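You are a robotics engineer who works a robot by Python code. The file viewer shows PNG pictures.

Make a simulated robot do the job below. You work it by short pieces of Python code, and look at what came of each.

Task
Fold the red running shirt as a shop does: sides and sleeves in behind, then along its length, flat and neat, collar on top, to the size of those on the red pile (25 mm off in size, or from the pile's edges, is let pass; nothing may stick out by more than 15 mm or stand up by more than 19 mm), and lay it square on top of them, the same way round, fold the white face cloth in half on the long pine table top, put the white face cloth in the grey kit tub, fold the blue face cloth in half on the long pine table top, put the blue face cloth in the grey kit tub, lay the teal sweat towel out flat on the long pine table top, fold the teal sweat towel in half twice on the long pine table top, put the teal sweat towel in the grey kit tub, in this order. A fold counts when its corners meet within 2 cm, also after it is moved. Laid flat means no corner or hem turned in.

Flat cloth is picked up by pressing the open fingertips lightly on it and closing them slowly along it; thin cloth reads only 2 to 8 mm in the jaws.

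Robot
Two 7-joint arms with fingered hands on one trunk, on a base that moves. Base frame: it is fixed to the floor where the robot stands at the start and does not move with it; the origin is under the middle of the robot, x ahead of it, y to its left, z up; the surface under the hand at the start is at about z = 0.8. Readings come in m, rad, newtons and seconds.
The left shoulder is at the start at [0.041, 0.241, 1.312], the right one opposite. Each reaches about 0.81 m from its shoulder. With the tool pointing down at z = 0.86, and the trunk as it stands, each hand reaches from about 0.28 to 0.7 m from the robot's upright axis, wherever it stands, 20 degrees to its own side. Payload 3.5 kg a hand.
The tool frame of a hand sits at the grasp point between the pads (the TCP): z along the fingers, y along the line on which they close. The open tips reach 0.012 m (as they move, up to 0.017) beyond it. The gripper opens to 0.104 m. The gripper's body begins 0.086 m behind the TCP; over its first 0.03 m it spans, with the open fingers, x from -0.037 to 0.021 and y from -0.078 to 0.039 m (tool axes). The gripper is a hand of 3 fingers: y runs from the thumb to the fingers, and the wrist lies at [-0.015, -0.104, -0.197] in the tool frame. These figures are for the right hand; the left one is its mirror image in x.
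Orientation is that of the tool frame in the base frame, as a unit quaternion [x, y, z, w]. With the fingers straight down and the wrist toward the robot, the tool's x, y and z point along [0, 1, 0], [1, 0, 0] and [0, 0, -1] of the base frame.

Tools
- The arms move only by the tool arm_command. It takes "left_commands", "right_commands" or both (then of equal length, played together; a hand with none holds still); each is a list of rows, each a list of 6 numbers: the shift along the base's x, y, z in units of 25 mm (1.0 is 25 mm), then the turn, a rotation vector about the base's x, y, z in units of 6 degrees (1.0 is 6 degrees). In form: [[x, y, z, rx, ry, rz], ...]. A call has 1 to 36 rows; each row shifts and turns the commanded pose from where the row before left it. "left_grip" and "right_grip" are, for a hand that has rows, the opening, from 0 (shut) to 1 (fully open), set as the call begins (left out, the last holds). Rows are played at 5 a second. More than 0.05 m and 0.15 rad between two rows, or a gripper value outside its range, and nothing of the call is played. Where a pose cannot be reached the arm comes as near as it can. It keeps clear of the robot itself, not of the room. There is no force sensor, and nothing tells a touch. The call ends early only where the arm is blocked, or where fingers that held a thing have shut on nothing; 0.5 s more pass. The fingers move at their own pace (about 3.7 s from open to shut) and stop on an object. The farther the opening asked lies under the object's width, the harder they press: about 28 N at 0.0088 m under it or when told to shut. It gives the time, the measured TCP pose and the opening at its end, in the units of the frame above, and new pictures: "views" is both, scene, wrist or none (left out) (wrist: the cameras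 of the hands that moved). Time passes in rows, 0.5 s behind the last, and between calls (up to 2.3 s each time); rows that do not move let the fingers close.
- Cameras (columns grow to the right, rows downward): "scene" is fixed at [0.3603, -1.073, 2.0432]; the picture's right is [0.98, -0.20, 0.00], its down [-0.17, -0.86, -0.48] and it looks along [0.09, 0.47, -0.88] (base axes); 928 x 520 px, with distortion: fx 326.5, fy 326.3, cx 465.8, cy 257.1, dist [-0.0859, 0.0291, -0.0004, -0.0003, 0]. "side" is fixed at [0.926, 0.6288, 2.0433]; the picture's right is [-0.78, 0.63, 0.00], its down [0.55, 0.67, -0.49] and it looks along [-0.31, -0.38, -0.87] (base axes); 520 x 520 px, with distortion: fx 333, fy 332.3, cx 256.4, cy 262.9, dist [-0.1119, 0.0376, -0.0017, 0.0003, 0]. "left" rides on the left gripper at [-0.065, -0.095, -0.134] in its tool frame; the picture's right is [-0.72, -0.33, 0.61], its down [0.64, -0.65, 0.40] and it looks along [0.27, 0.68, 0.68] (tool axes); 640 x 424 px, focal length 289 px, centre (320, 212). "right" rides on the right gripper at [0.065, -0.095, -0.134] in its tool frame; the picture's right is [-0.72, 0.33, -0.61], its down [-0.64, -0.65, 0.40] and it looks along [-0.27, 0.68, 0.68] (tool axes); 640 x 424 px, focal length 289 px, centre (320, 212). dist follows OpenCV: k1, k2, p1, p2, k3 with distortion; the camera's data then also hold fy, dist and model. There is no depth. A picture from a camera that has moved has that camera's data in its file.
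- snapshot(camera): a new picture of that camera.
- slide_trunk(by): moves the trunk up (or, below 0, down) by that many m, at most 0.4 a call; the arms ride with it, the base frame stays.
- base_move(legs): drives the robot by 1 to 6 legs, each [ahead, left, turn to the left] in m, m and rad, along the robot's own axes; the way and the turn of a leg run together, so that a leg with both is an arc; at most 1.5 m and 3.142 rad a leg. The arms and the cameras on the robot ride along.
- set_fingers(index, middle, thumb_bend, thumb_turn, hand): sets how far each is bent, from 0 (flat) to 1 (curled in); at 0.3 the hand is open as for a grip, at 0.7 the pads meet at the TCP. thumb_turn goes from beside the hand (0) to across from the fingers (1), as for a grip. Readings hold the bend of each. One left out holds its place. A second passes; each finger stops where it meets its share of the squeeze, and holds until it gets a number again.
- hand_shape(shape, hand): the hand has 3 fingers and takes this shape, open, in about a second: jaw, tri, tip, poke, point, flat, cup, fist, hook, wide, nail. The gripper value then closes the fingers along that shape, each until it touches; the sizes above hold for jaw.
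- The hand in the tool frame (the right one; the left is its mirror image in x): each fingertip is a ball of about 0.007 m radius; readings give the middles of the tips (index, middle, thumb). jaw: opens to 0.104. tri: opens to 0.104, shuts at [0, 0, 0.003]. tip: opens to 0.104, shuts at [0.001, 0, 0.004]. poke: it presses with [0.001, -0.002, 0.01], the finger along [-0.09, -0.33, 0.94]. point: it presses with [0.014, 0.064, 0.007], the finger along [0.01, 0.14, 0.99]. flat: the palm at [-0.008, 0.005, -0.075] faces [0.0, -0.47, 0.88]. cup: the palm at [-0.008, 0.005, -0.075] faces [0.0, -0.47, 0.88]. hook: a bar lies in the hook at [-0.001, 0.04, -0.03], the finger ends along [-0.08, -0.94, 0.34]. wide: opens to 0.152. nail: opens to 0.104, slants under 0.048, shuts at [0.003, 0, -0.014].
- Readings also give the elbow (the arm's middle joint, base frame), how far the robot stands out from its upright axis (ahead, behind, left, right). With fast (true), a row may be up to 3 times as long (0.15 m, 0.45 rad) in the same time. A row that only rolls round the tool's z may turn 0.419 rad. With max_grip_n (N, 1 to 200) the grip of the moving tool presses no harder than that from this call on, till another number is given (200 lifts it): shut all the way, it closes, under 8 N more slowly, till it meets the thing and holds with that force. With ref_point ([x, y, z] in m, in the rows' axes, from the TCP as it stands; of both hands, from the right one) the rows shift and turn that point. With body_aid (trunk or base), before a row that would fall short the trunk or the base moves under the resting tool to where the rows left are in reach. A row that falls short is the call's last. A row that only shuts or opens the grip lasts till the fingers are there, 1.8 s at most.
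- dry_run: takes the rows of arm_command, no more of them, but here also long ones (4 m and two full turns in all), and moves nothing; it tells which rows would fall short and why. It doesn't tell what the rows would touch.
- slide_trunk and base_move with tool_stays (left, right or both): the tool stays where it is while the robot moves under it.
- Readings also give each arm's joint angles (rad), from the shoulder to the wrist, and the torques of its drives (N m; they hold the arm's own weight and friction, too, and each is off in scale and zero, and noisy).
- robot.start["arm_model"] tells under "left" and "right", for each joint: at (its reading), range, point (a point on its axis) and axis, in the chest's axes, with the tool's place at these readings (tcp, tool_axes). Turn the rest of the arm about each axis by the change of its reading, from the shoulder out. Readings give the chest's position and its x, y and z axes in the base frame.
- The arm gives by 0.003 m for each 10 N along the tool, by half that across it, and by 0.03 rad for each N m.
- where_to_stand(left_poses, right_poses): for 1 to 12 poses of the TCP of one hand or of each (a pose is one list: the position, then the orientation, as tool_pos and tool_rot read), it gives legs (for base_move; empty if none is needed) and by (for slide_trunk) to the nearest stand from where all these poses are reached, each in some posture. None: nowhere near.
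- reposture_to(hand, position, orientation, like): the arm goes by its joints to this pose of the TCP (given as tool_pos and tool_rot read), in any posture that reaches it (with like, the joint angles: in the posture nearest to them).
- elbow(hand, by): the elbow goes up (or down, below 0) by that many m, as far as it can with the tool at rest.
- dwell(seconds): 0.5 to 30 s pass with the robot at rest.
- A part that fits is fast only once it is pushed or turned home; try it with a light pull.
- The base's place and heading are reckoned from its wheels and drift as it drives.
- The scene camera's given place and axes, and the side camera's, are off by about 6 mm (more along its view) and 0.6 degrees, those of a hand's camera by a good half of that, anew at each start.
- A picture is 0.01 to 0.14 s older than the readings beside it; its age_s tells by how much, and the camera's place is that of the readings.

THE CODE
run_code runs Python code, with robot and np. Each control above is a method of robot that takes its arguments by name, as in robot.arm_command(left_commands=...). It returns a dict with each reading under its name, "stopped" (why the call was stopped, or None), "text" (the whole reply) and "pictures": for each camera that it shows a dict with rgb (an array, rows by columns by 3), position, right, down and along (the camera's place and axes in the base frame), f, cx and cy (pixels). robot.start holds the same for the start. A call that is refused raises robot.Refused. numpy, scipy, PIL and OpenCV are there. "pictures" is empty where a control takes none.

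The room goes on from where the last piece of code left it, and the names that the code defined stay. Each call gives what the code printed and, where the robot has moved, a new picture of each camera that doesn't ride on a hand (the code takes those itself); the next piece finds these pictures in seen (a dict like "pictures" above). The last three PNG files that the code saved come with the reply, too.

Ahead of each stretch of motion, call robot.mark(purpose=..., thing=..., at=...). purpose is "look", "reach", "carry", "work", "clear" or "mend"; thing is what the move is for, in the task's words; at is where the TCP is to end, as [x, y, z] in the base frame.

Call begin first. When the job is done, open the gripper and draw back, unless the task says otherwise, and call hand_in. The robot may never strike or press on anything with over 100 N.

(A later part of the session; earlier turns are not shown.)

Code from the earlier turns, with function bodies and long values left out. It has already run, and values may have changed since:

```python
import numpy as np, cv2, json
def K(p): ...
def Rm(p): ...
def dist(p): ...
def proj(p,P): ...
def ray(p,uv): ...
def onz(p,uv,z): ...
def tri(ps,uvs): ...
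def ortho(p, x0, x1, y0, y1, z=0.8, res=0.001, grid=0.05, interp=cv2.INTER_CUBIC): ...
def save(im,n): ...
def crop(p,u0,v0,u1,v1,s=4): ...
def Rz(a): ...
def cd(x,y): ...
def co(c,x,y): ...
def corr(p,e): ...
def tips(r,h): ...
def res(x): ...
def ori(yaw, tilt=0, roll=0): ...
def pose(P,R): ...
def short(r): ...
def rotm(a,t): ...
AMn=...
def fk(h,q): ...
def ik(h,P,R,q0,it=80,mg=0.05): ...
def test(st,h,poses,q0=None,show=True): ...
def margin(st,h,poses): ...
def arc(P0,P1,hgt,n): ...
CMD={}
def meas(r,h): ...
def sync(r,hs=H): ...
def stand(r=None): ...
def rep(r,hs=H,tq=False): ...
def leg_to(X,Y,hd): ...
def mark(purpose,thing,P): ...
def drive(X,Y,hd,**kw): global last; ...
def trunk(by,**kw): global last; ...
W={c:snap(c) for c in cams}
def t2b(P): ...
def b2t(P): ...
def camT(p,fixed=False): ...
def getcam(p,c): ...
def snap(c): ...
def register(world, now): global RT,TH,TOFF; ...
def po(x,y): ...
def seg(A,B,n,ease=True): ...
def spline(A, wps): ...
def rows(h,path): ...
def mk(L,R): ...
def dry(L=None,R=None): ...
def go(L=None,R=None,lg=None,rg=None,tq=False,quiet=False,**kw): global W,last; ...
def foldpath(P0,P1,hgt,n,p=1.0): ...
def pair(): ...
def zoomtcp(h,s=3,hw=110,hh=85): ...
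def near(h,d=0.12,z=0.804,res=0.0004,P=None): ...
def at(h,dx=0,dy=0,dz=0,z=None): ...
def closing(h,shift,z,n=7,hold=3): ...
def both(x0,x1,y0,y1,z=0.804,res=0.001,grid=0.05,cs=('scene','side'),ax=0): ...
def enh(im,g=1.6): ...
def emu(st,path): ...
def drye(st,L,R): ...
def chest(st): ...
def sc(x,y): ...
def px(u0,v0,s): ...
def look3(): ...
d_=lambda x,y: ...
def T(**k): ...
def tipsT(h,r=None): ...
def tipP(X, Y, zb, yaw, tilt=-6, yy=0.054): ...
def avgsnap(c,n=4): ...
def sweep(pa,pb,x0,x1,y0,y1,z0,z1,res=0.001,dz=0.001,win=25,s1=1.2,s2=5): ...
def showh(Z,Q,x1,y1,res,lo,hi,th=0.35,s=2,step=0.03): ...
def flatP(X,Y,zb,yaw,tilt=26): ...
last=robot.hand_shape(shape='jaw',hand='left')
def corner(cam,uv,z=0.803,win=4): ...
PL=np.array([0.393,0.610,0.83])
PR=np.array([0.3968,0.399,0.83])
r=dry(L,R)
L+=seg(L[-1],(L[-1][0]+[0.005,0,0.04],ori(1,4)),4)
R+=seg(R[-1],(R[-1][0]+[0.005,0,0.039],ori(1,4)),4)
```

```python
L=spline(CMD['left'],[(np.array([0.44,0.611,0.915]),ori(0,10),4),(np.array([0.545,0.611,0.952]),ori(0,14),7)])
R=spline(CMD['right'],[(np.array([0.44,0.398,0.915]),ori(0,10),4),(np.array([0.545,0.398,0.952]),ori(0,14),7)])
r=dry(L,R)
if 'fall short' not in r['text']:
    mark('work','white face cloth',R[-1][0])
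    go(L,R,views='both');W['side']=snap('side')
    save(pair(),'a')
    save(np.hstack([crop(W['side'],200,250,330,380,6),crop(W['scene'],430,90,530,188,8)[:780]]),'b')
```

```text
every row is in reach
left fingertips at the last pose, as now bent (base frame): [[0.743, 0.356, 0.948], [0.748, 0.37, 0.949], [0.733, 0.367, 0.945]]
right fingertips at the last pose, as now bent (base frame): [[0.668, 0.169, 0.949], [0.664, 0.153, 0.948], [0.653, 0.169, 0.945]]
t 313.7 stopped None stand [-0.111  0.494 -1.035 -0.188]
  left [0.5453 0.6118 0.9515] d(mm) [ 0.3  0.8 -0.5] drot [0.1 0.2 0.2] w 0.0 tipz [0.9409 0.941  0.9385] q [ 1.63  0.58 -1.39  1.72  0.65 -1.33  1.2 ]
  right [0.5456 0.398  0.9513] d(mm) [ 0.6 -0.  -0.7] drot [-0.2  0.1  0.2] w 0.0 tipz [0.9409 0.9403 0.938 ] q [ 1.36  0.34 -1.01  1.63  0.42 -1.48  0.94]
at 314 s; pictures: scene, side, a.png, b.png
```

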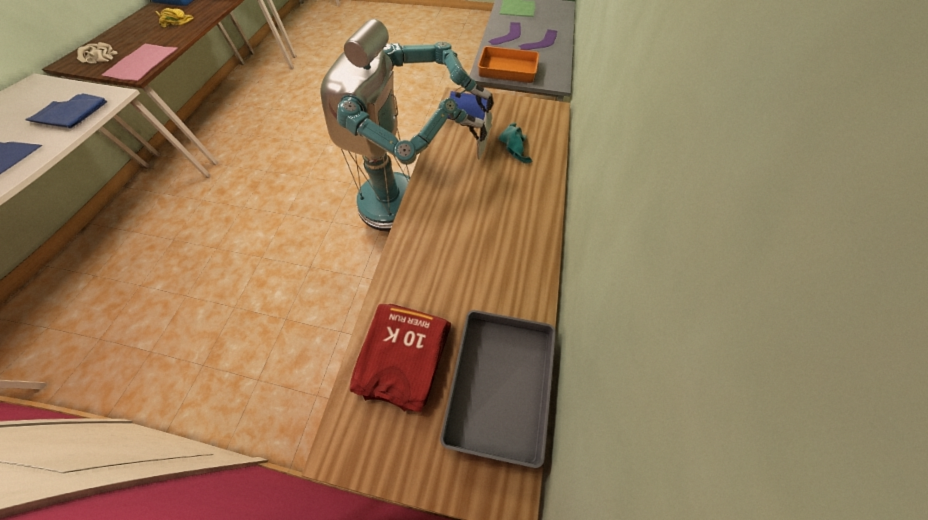

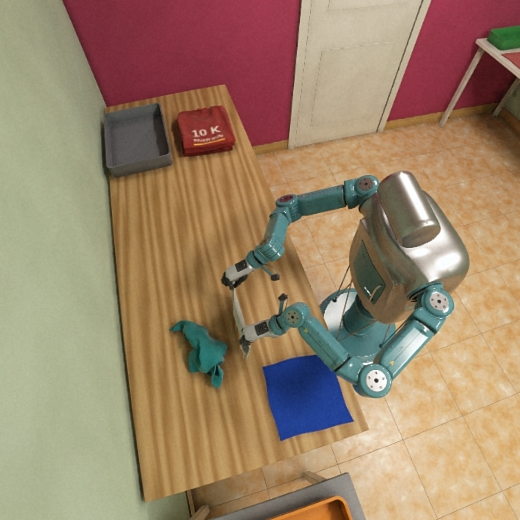

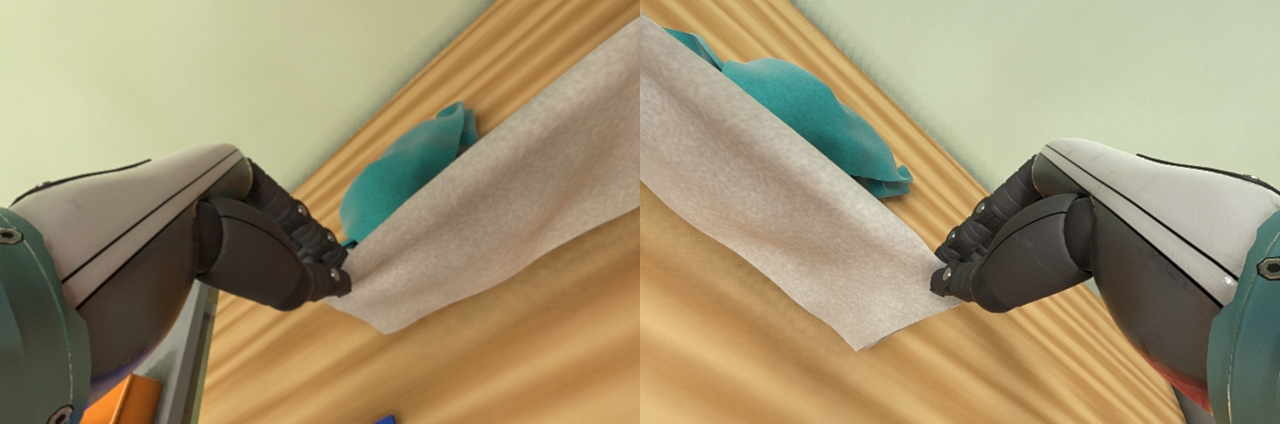

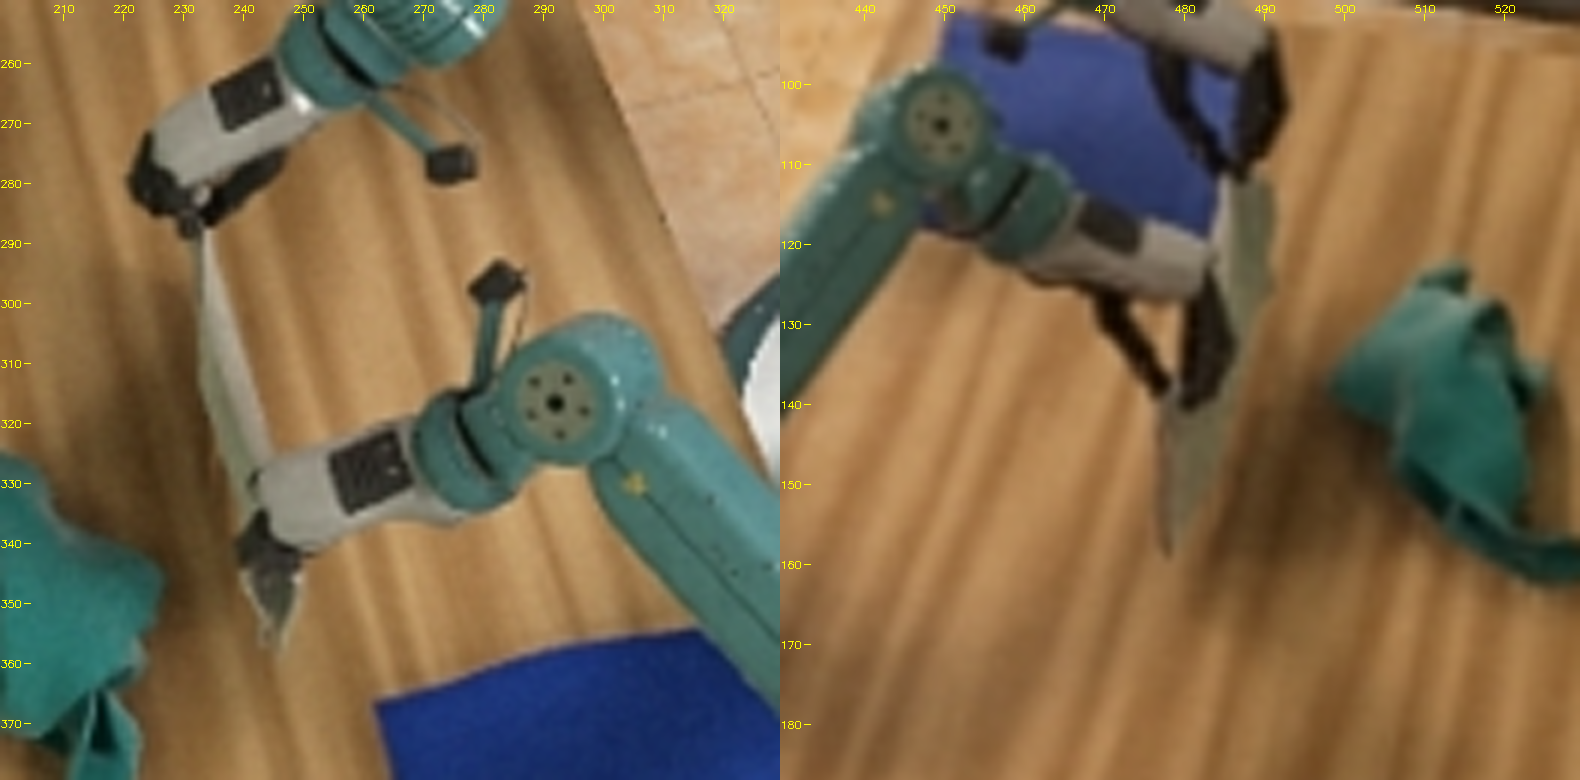

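```python
print(tri([W['scene'],W['right']],[(478,159),(218,351)]))
def lay(h,pts,Y,yaw=0):
    return spline(CMD[h],[(np.array([X,Y,z]),ori(yaw,t),n) for X,z,t,n in pts])
pts=[(0.522,0.922,16,3),(0.462,0.868,26,5),(0.405,0.824,36,6)]
L=lay('left',pts,0.611);R=lay('right',pts,0.398)
r=dry(L,R)
if 'fall short' not in r['text']:
    mark('work','white face cloth',R[-1][0])
    go(L,R,views='both',tq=True);W['side']=snap('side')
    print(b2t(last['left_elbow']),b2t(last['right_elbow']))
    save(pair(),'a')
    save(np.hstack([ortho(W[c],0.3,0.64,0.34,0.68,z=0.806,res=0.0004,grid=0.02) for c in ('side','scene')]),'b')
```

```text
(array([0.54579875, 0.38581669, 0.82081076]), [0.0025, 0.0025])
every row is in reach
left fingertips at the last pose, as now bent (base frame): [[0.614, 0.407, 0.822], [0.619, 0.422, 0.821], [0.606, 0.418, 0.814]]
right fingertips at the last pose, as now bent (base frame): [[0.539, 0.221, 0.822], [0.536, 0.205, 0.823], [0.526, 0.219, 0.814]]
t 317.5 stopped None stand [-0.111  0.494 -1.035 -0.188]
  left [0.4051 0.6118 0.8236] d(mm) [ 0.1  0.8 -0.4] drot [-0.   0.1  0.1] w 0.0 tipz [0.8148 0.8155 0.8073] q [ 1.18  0.7  -1.73  2.21 -0.39 -1.58  1.71]
    tq [13.04, 1.18, 5.47, 3.33, -1.01, -0.39, 0.07] tips [[-0.0074, 0.0035, 0.0048], [0.0086, 0.0034, 0.0038], [-0.0002, -0.0101, 0.0042]] bend [0.69, 0.71, 0.7, 1.0]
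  right [0.4051 0.3974 0.8231] d(mm) [ 0.1 -0.6 -0.9] drot [-0.1  0.   0.1] w 0.0 tipz [0.8143 0.815  0.8071] q [ 0.84  0.56 -1.35  2.14 -0.5  -1.45  1.4 ]
    tq [7.78, 1.18, 3.44, 3.73, -0.92, 0.13, 0.04] tips [[0.0058, 0.0028, 0.0042], [-0.0106, 0.0059, 0.0056], [0.0002, -0.0111, 0.003]] bend [0.69, 0.7, 0.69, 1.0]
[0.19445483 0.90076533 0.978     ] [0.14056686 0.11005167 0.908     ]
at 317 s; pictures: scene, side, a.png, b.png
```

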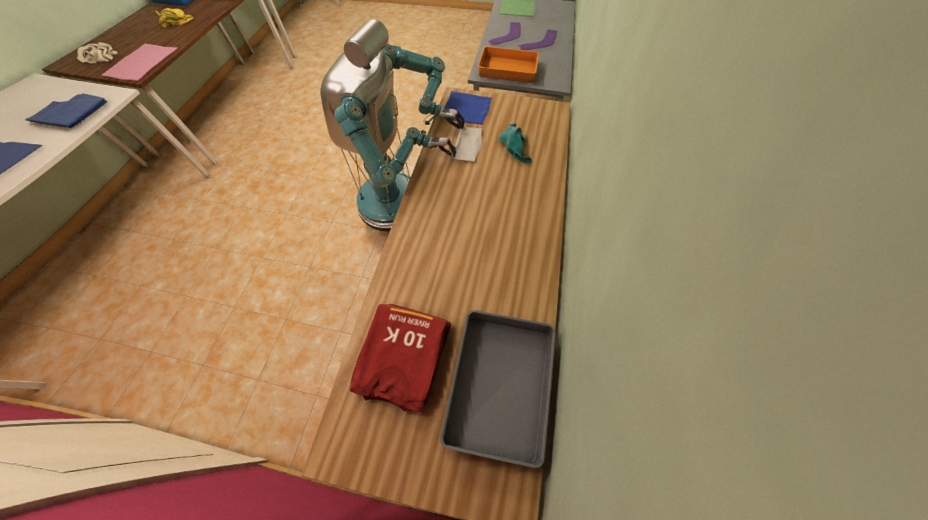

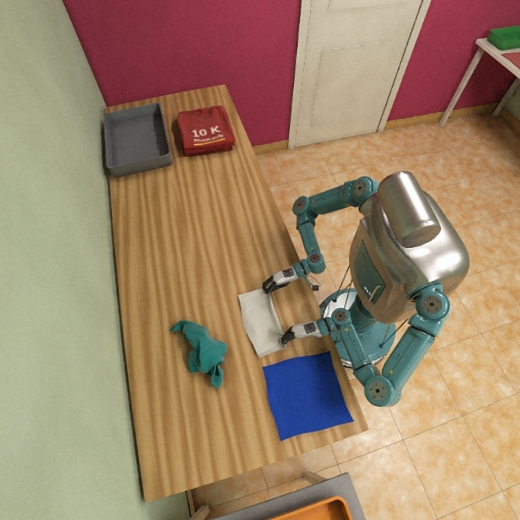

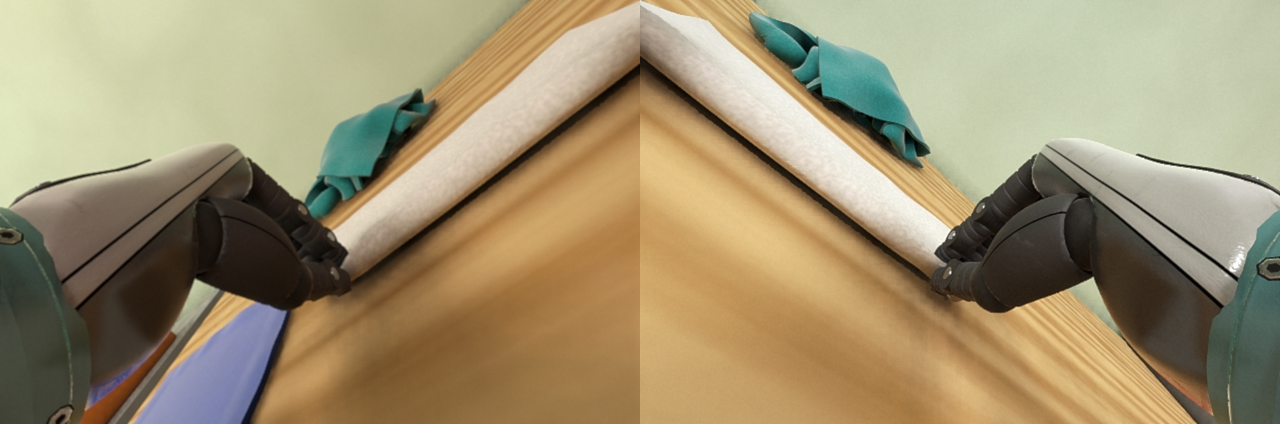

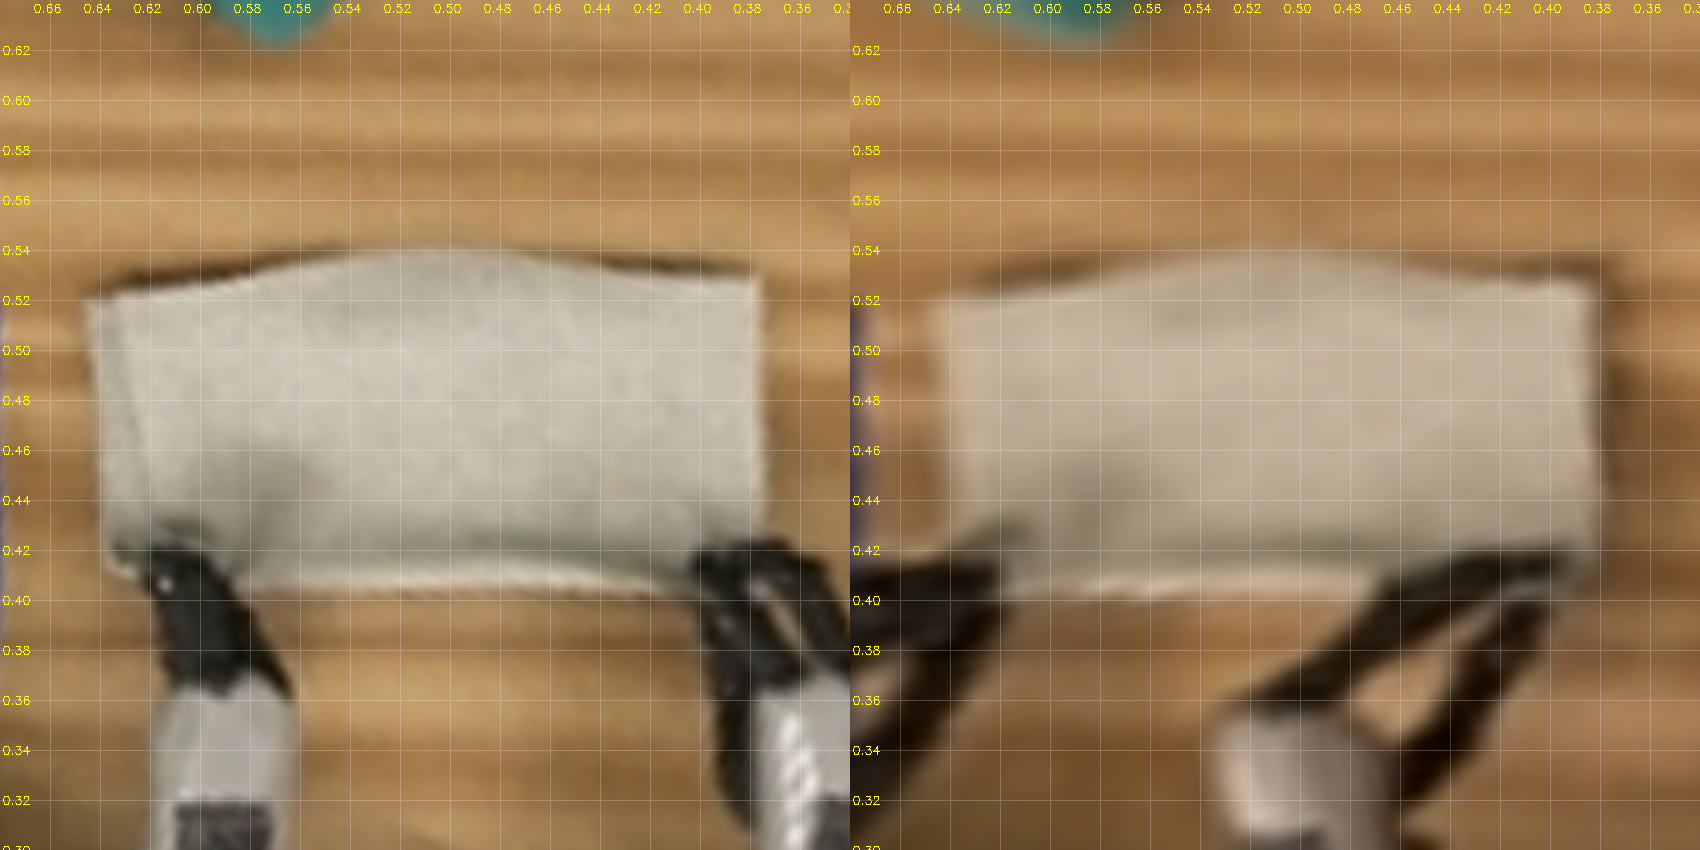

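```python
pts=[(0.402,0.828,35,3),(0.383,0.836,32,4),(0.39,0.885,10,7)]
L=lay('left',pts,0.611);R=lay('right',pts,0.398)
r=dry(L,R)
if 'fall short' not in r['text']:
    mark('clear','white face cloth',R[-1][0])
    go(L,R,lg=0.36,rg=0.36,views='both');W['side']=snap('side')
    save(pair(),'a')
    save(np.hstack([ortho(W[c],0.36,0.58,0.34,0.68,z=0.806,res=0.0004,grid=0.02) for c in ('left','right')]),'b')
    save(np.hstack([ortho(W[c],0.36,0.58,0.34,0.68,z=0.806,res=0.0004,grid=0.02) for c in ('side','scene')]),'c')
```

```text
every row is in reach
left fingertips at the last pose, as now bent (base frame): [[0.6, 0.413, 0.881], [0.605, 0.428, 0.881], [0.59, 0.424, 0.879]]
right fingertips at the last pose, as now bent (base frame): [[0.524, 0.227, 0.881], [0.521, 0.211, 0.881], [0.509, 0.226, 0.88]]
t 320.7 stopped None stand [-0.111  0.494 -1.035 -0.188]
  left [0.3906 0.6123 0.884 ] d(mm) [ 0.6  1.3 -1. ] drot [-0.  -0.1  0.1] w 0.0382 tipz [0.8776 0.8777 0.8692] q [ 1.41  0.72 -1.42  2.3   0.48 -1.63  1.49]
  right [0.3908 0.3978 0.8843] d(mm) [ 0.8 -0.2 -0.7] drot [-0.2 -0.1  0.1] w 0.0377 tipz [0.8771 0.8786 0.869 ] q [ 1.04  0.46 -1.04  2.21  0.26 -1.8   1.13]
at 321 s; pictures: scene, side, a.png, b.png, c.png
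```

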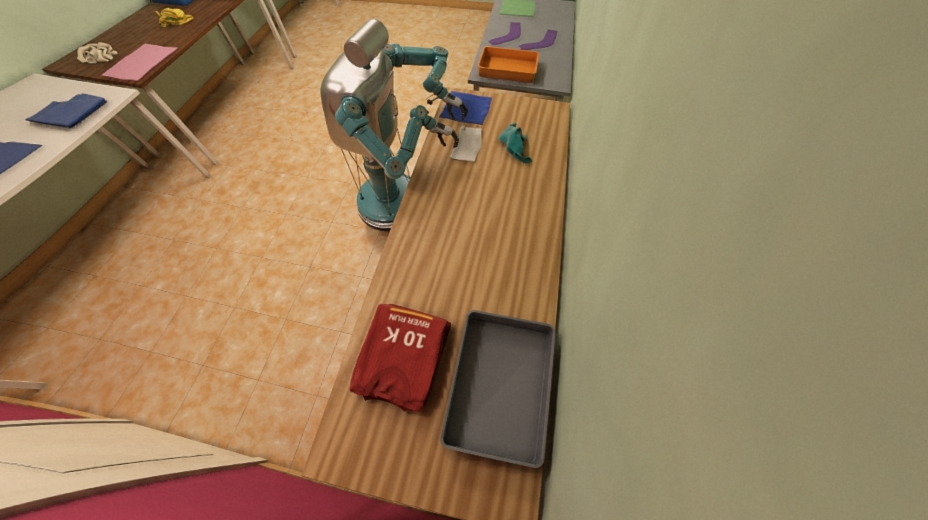

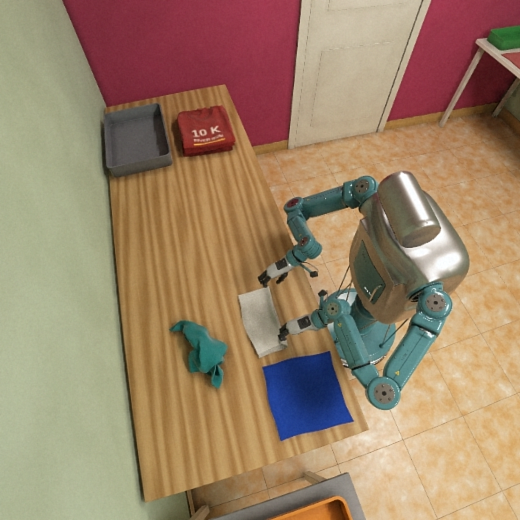

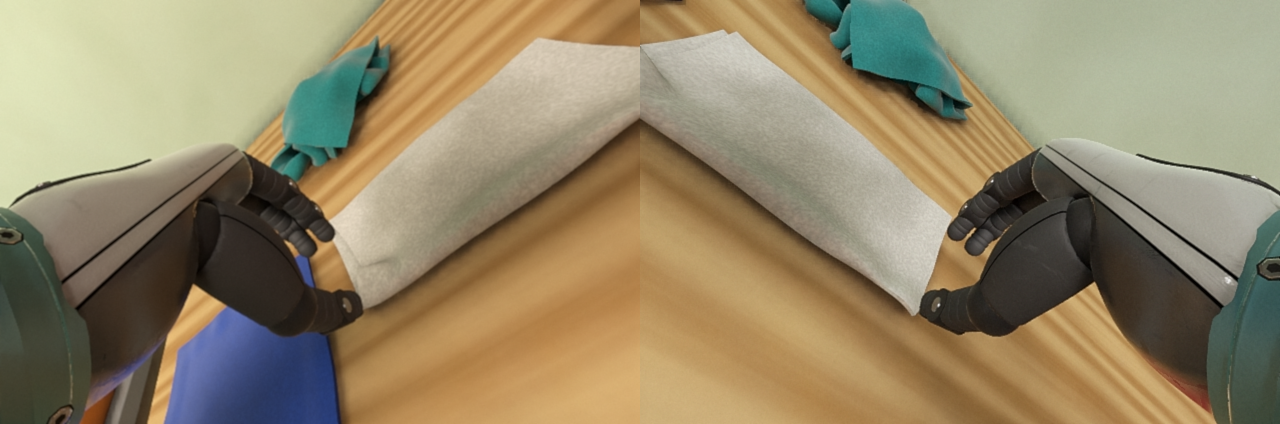

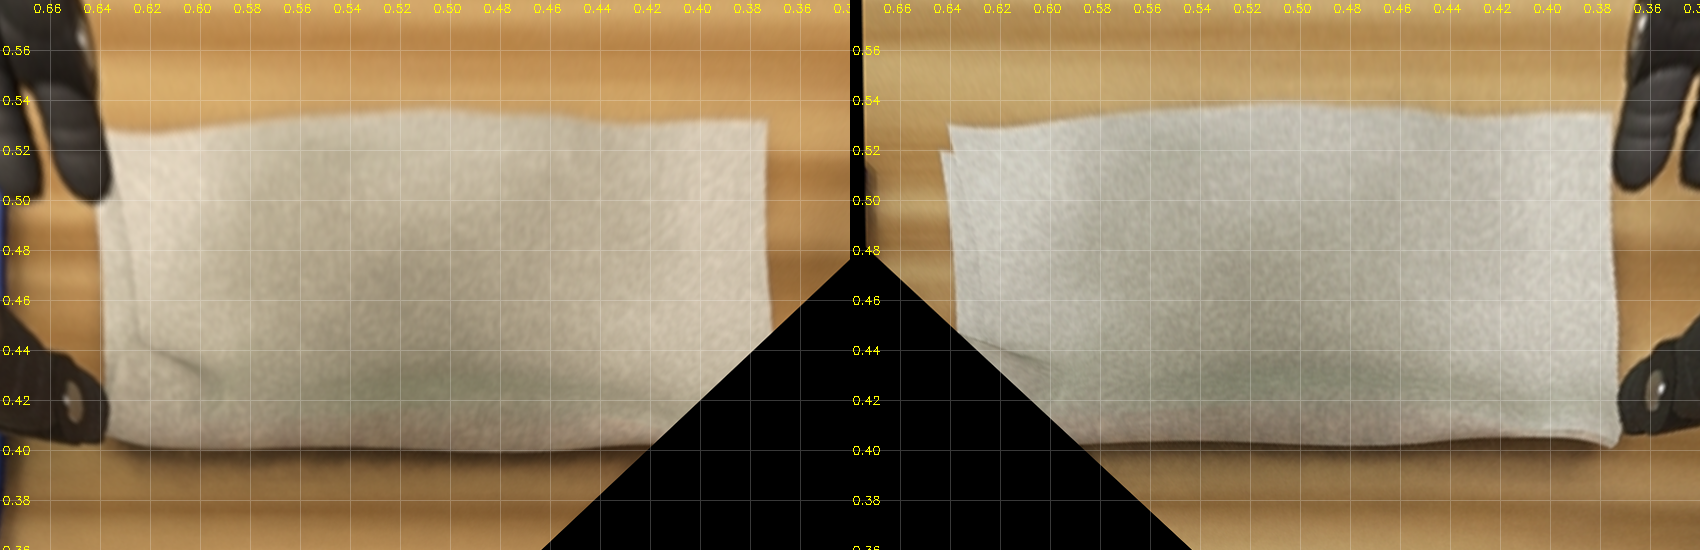

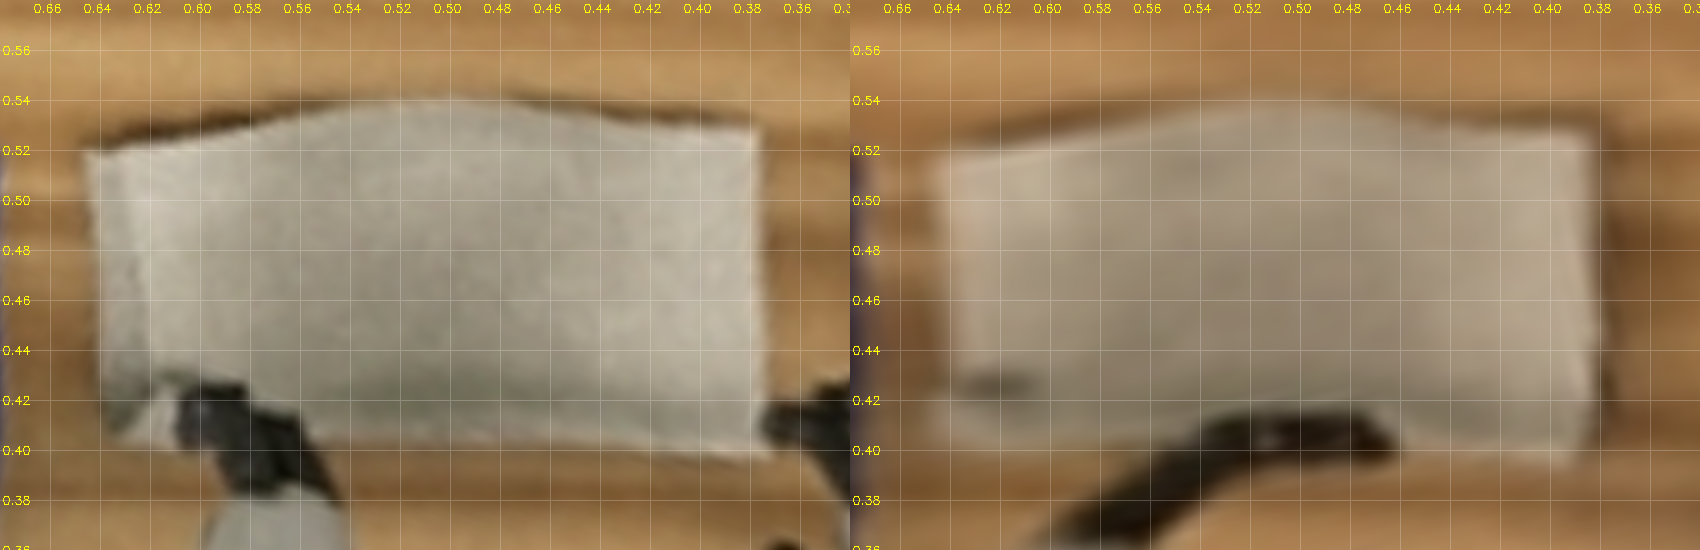

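```python
B1={c:avgsnap(c,4) for c in ('left','right','side','scene')}
def st_(im,lo=90,hi=235): return np.clip((im.astype(np.float32)-lo)*255/(hi-lo),0,255).astype(np.uint8)
def cr(p,u0,v0,u1,v1,s,lo=90,hi=235):
    q=dict(p);q['rgb']=st_(p['rgb'],lo,hi);return crop(q,u0,v0,u1,v1,s)
save(np.hstack([cr(B1['right'],0,10,130,120,7),cr(B1['left'],310,195,420,305,7)]),'a')
save(np.hstack([cr(B1['side'],245,325,295,365,16,110,225),cr(B1['side'],230,275,280,315,16,110,225)]),'b')
save(np.hstack([cr(B1['left'],510,20,640,130,7),cr(B1['right'],240,190,340,300,7)]),'c')
```

```text
at 321 s; pictures: a.png, b.png, c.png
```

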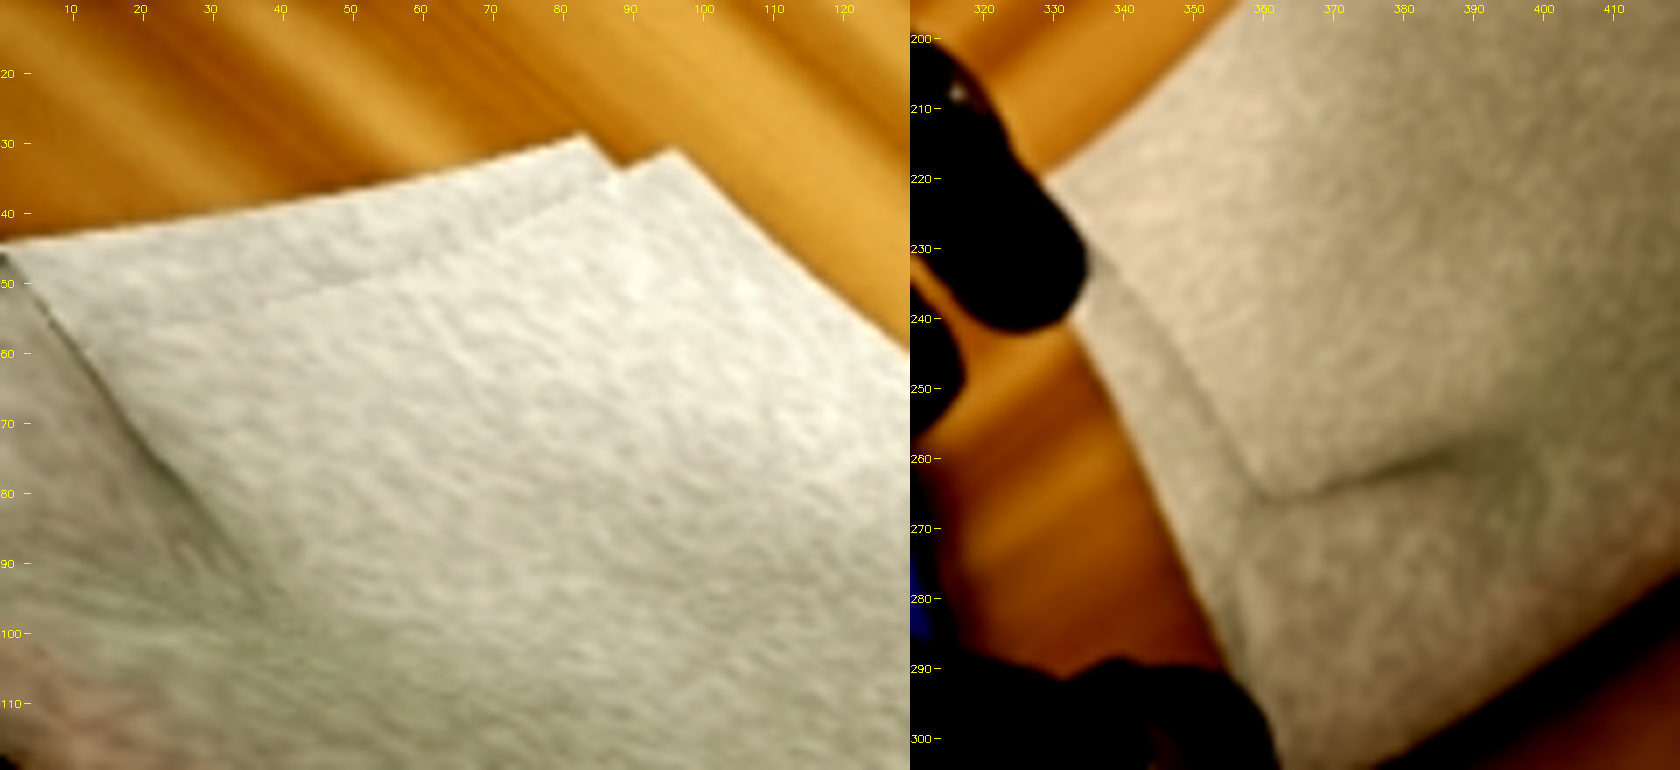

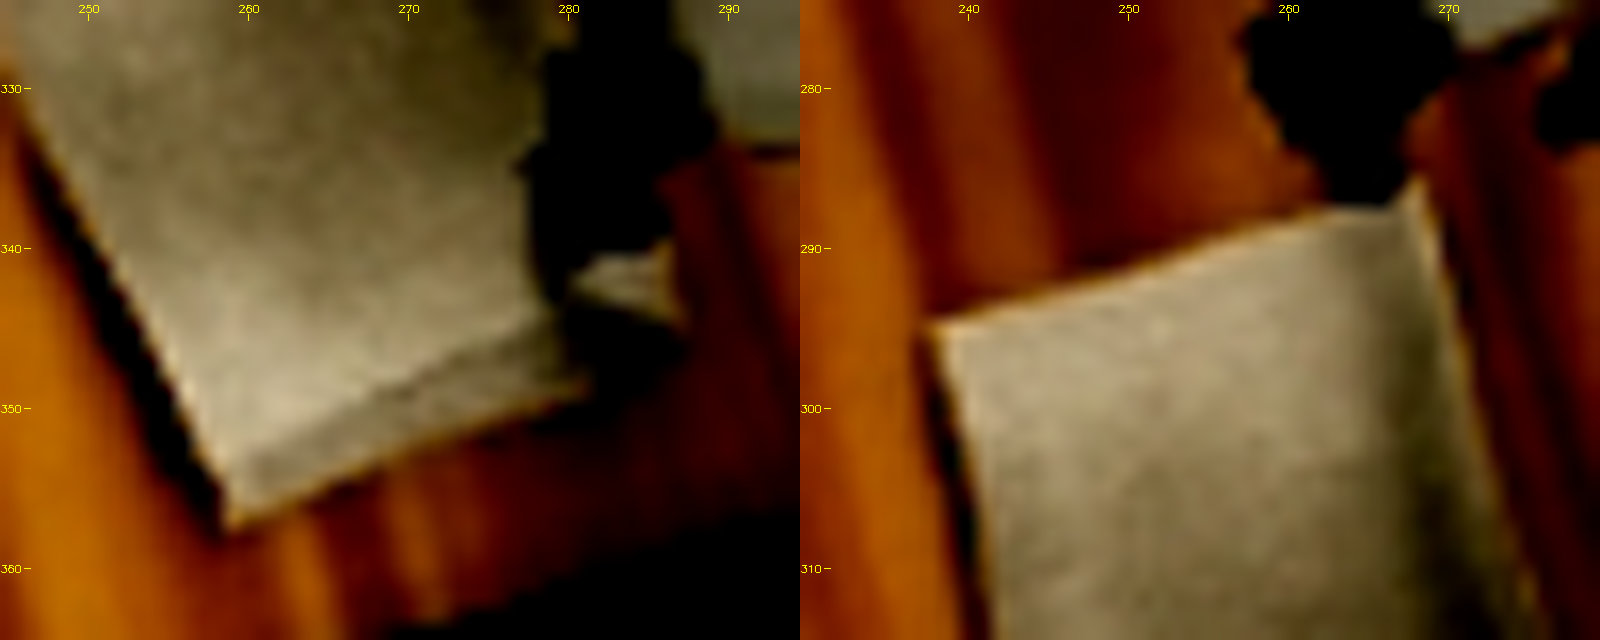

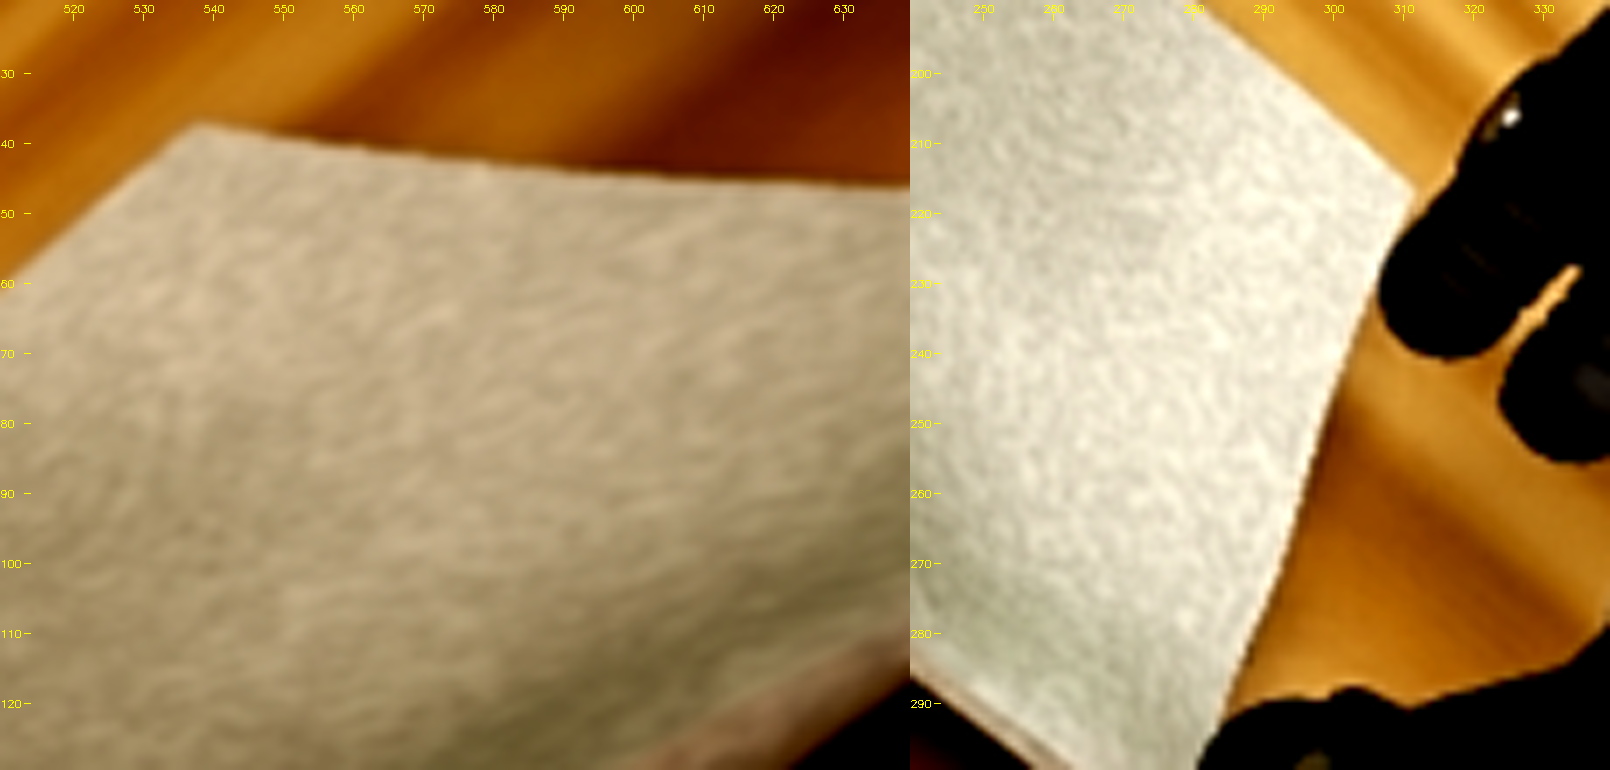

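```python
print('lower',tri([B1['right'],B1['side']],[(83,28.3),(258.6,357.6)]))
print('top',tri([B1['right'],B1['side']],[(96,30.3),(257.7,354.2)]))
print('right top',tri([B1['left'],B1['right']],[(537.3,36.6),(312,216.5)]), tri([B1['left'],B1['side']],[(537.3,36.6),(237.5,294.6)]))
Z,Q=sweep(B1['left'],B1['right'],0.38,0.56,0.35,0.67,0.795,0.835,res=0.0007,dz=0.0005,win=16,s1=1.0,s2=4)
save(showh(Z,Q,0.56,0.67,0.0007,0.80,0.825,step=0.014,s=3),'a')
```

```text
lower (array([0.52073036, 0.64566723, 0.80546446]), [0.0006, 0.0006])
top (array([0.52057379, 0.63477037, 0.81355503]), [0.0002, 0.0002])
right top (array([0.5236246 , 0.37903385, 0.81369268]), [0.0009, 0.0009]) (array([0.52894438, 0.37578133, 0.8084192 ]), [0.0006, 0.0006])
at 321 s; pictures: a.png
```

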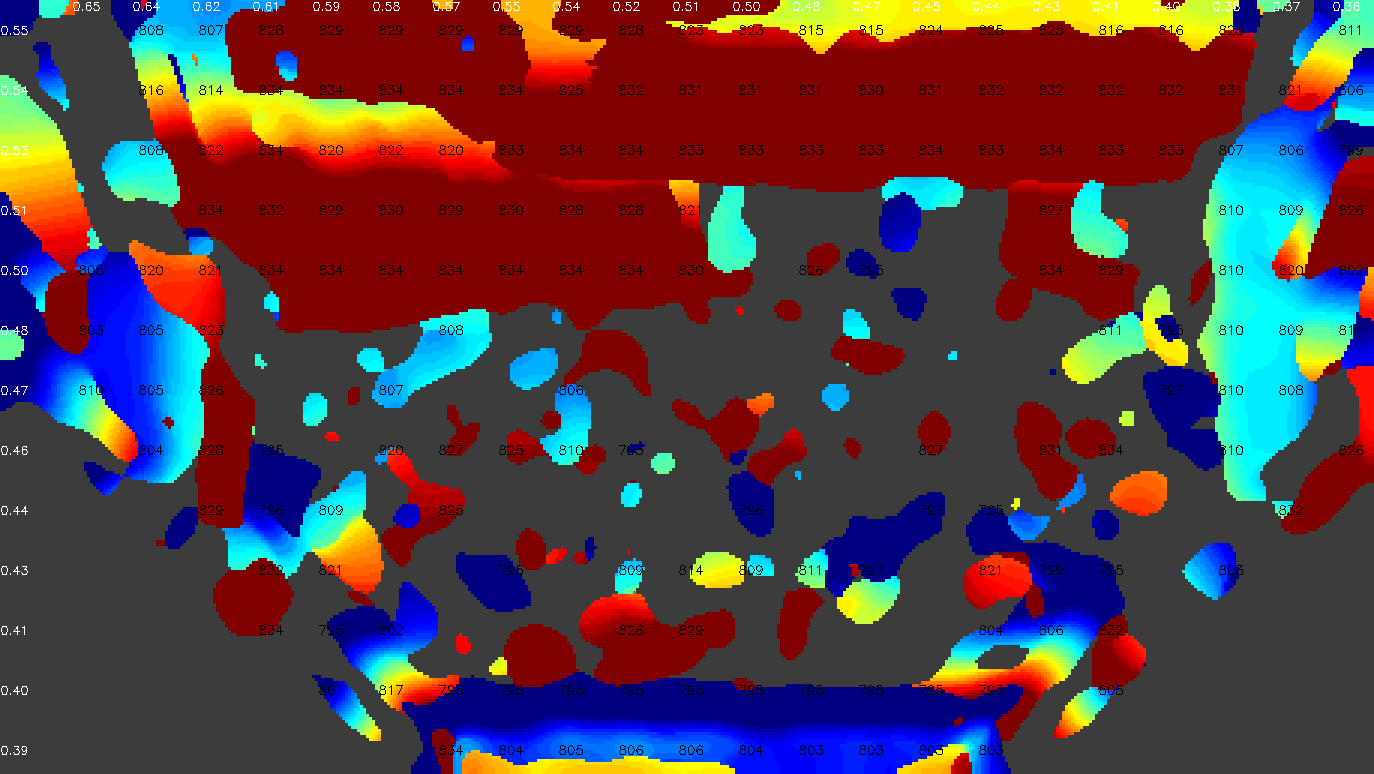

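```python
PL=np.array([0.4365,0.603,0.8153]);PR=np.array([0.4365,0.402,0.8158])
L=spline(CMD['left'],[(PL+[-0.002,0,0.028],ori(0,1.5),4),(PL,ori(0,1.5),4)])
R=spline(CMD['right'],[(PR+[-0.002,0,0.028],ori(0,1.5),4),(PR,ori(0,1.5),4)])
r=dry(L,R)
if 'fall short' not in r['text']:
    mark('reach','white face cloth',PR)
    go(L,R,views='both',tq=True)
    save(cv2.resize(pair(),None,fx=1.4,fy=1.4),'a')
```

```text
every row is in reach
left fingertips at the last pose, as now bent (base frame): [[0.661, 0.381, 0.812], [0.667, 0.397, 0.812], [0.614, 0.406, 0.811]]
right fingertips at the last pose, as now bent (base frame): [[0.59, 0.205, 0.812], [0.584, 0.189, 0.812], [0.538, 0.219, 0.812]]
t 322.5 stopped None stand [-0.111  0.494 -1.035 -0.188]
  left [0.4369 0.6036 0.8174] d(mm) [0.4 0.6 2.1] drot [-0.  -0.2  0.1] w 0.0382 tipz [0.8071 0.8087 0.8069] q [ 1.34  0.63 -1.42  1.94  0.55 -1.43  1.35]
    tq [13.63, 0.21, 4.86, 1.62, -0.15, 0.03, 0.07] tips [[-0.0055, 0.0263, 0.0041], [0.0108, 0.0258, 0.0024], [-0.0002, -0.0266, 0.0027]] bend [0.56, 0.56, 0.55, 1.0]
  right [0.4368 0.4024 0.8178] d(mm) [0.3 0.4 2. ] drot [-0.1 -0.1  0.1] w 0.038 tipz [0.8074 0.8081 0.8065] q [ 1.02  0.39 -1.02  1.87  0.33 -1.59  1.03]
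    tq [9.07, -0.16, 2.96, 2.09, -0.11, 0.22, -0.02] tips [[0.006, 0.0249, 0.0041], [-0.0108, 0.0262, 0.0034], [0.0, -0.0275, 0.0035]] bend [0.56, 0.56, 0.55, 1.0]
at 323 s; pictures: scene, side, a.png
```

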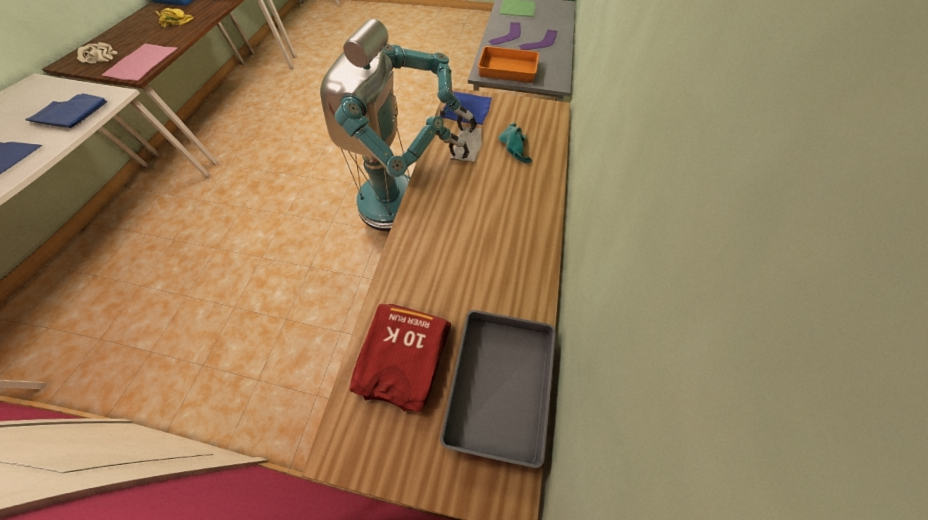

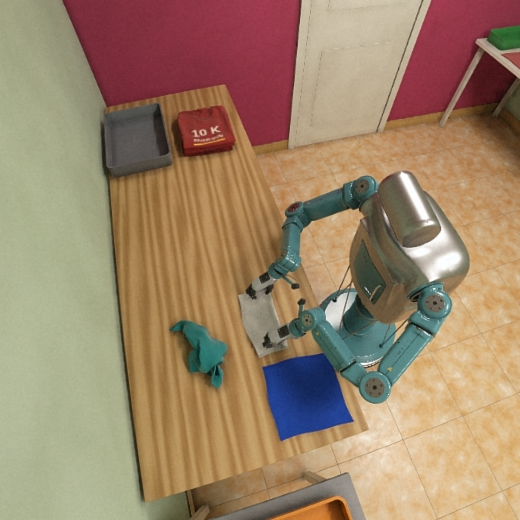

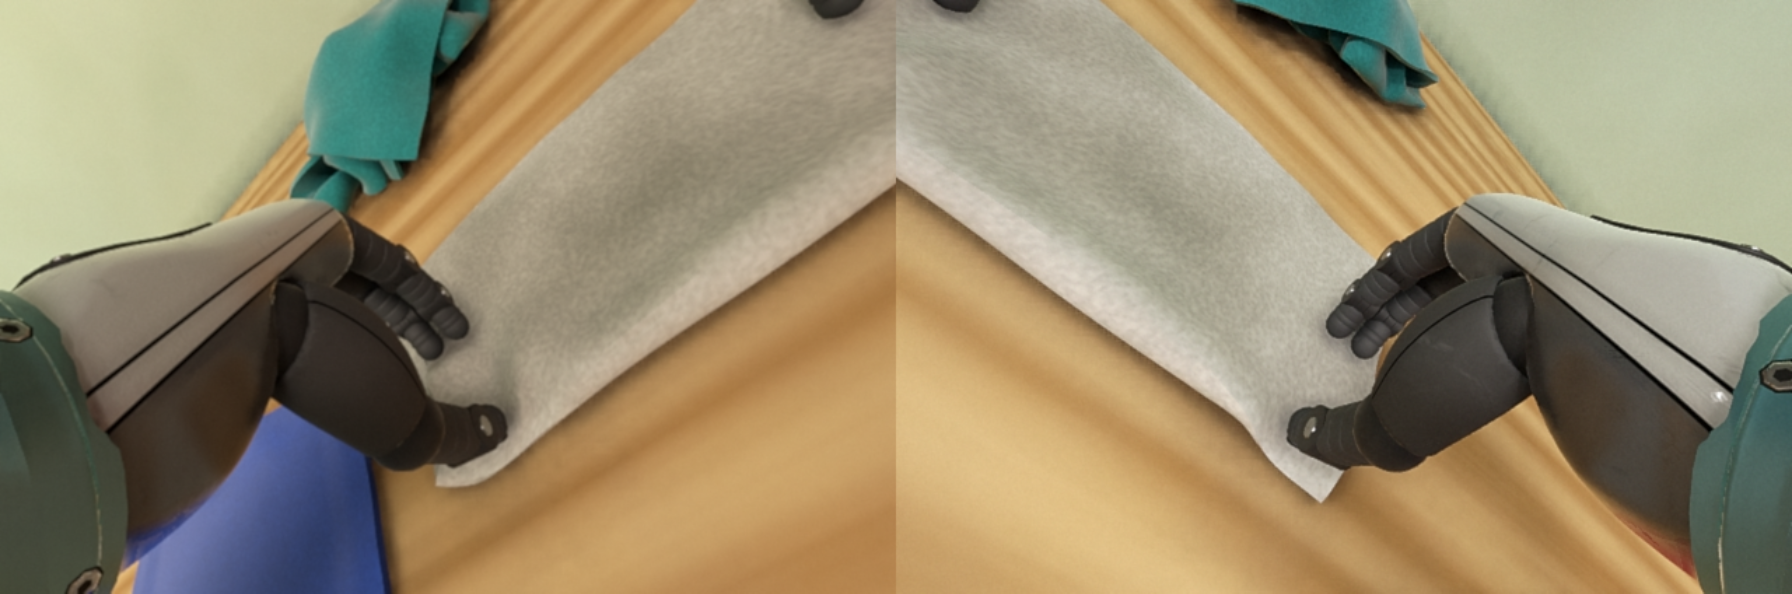

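```python
L=closing('left',0.017,0.8155,5,4);R=closing('right',0.017,0.8160,5,4)
L+=seg(L[-1],(L[-1][0]+[0.012,0,0.05],ori(0,8)),5);R+=seg(R[-1],(R[-1][0]+[0.012,0,0.05],ori(0,8)),5)
mark('carry','white face cloth',R[-1][0])
go(L,R,lg=0,rg=0,views='both',tq=True);W['side']=snap('side')
save(cv2.resize(pair(),None,fx=1.4,fy=1.4),'a')
save(np.hstack([crop(W['side'],200,250,330,380,6),crop(W['scene'],430,90,530,188,8)[:780]]),'b')
```

```text
t 325.8 stopped None stand [-0.111  0.494 -1.035 -0.188]
  left [0.4661 0.6042 0.8656] d(mm) [0.6 1.2 0.1] drot [0.  0.1 0. ] w 0.0 tipz [0.8549 0.8549 0.8539] q [ 1.43  0.63 -1.41  1.95  0.54 -1.44  1.34]
    tq [18.21, 0.73, 6.83, 2.02, -0.76, 0.1, 0.18] tips [[-0.0065, 0.001, 0.0039], [0.0115, 0.0011, 0.0039], [0.0012, -0.0133, 0.0029]] bend [0.7, 0.71, 0.66, 1.0]
  right [0.4658 0.4021 0.8658] d(mm) [ 0.3  0.1 -0.2] drot [ 0.2 -0.1  0. ] w 0.0 tipz [0.855  0.8529 0.8534] q [ 1.1   0.39 -1.    1.87  0.31 -1.58  1.02]
    tq [11.25, 0.35, 4.27, 3.29, -0.54, 0.29, 0.04] tips [[0.006, 0.0002, 0.0039], [-0.0118, 0.0039, 0.0065], [-0.0033, -0.0163, 0.0031]] bend [0.71, 0.7, 0.65, 1.0]
at 326 s; pictures: scene, side, a.png, b.png
```

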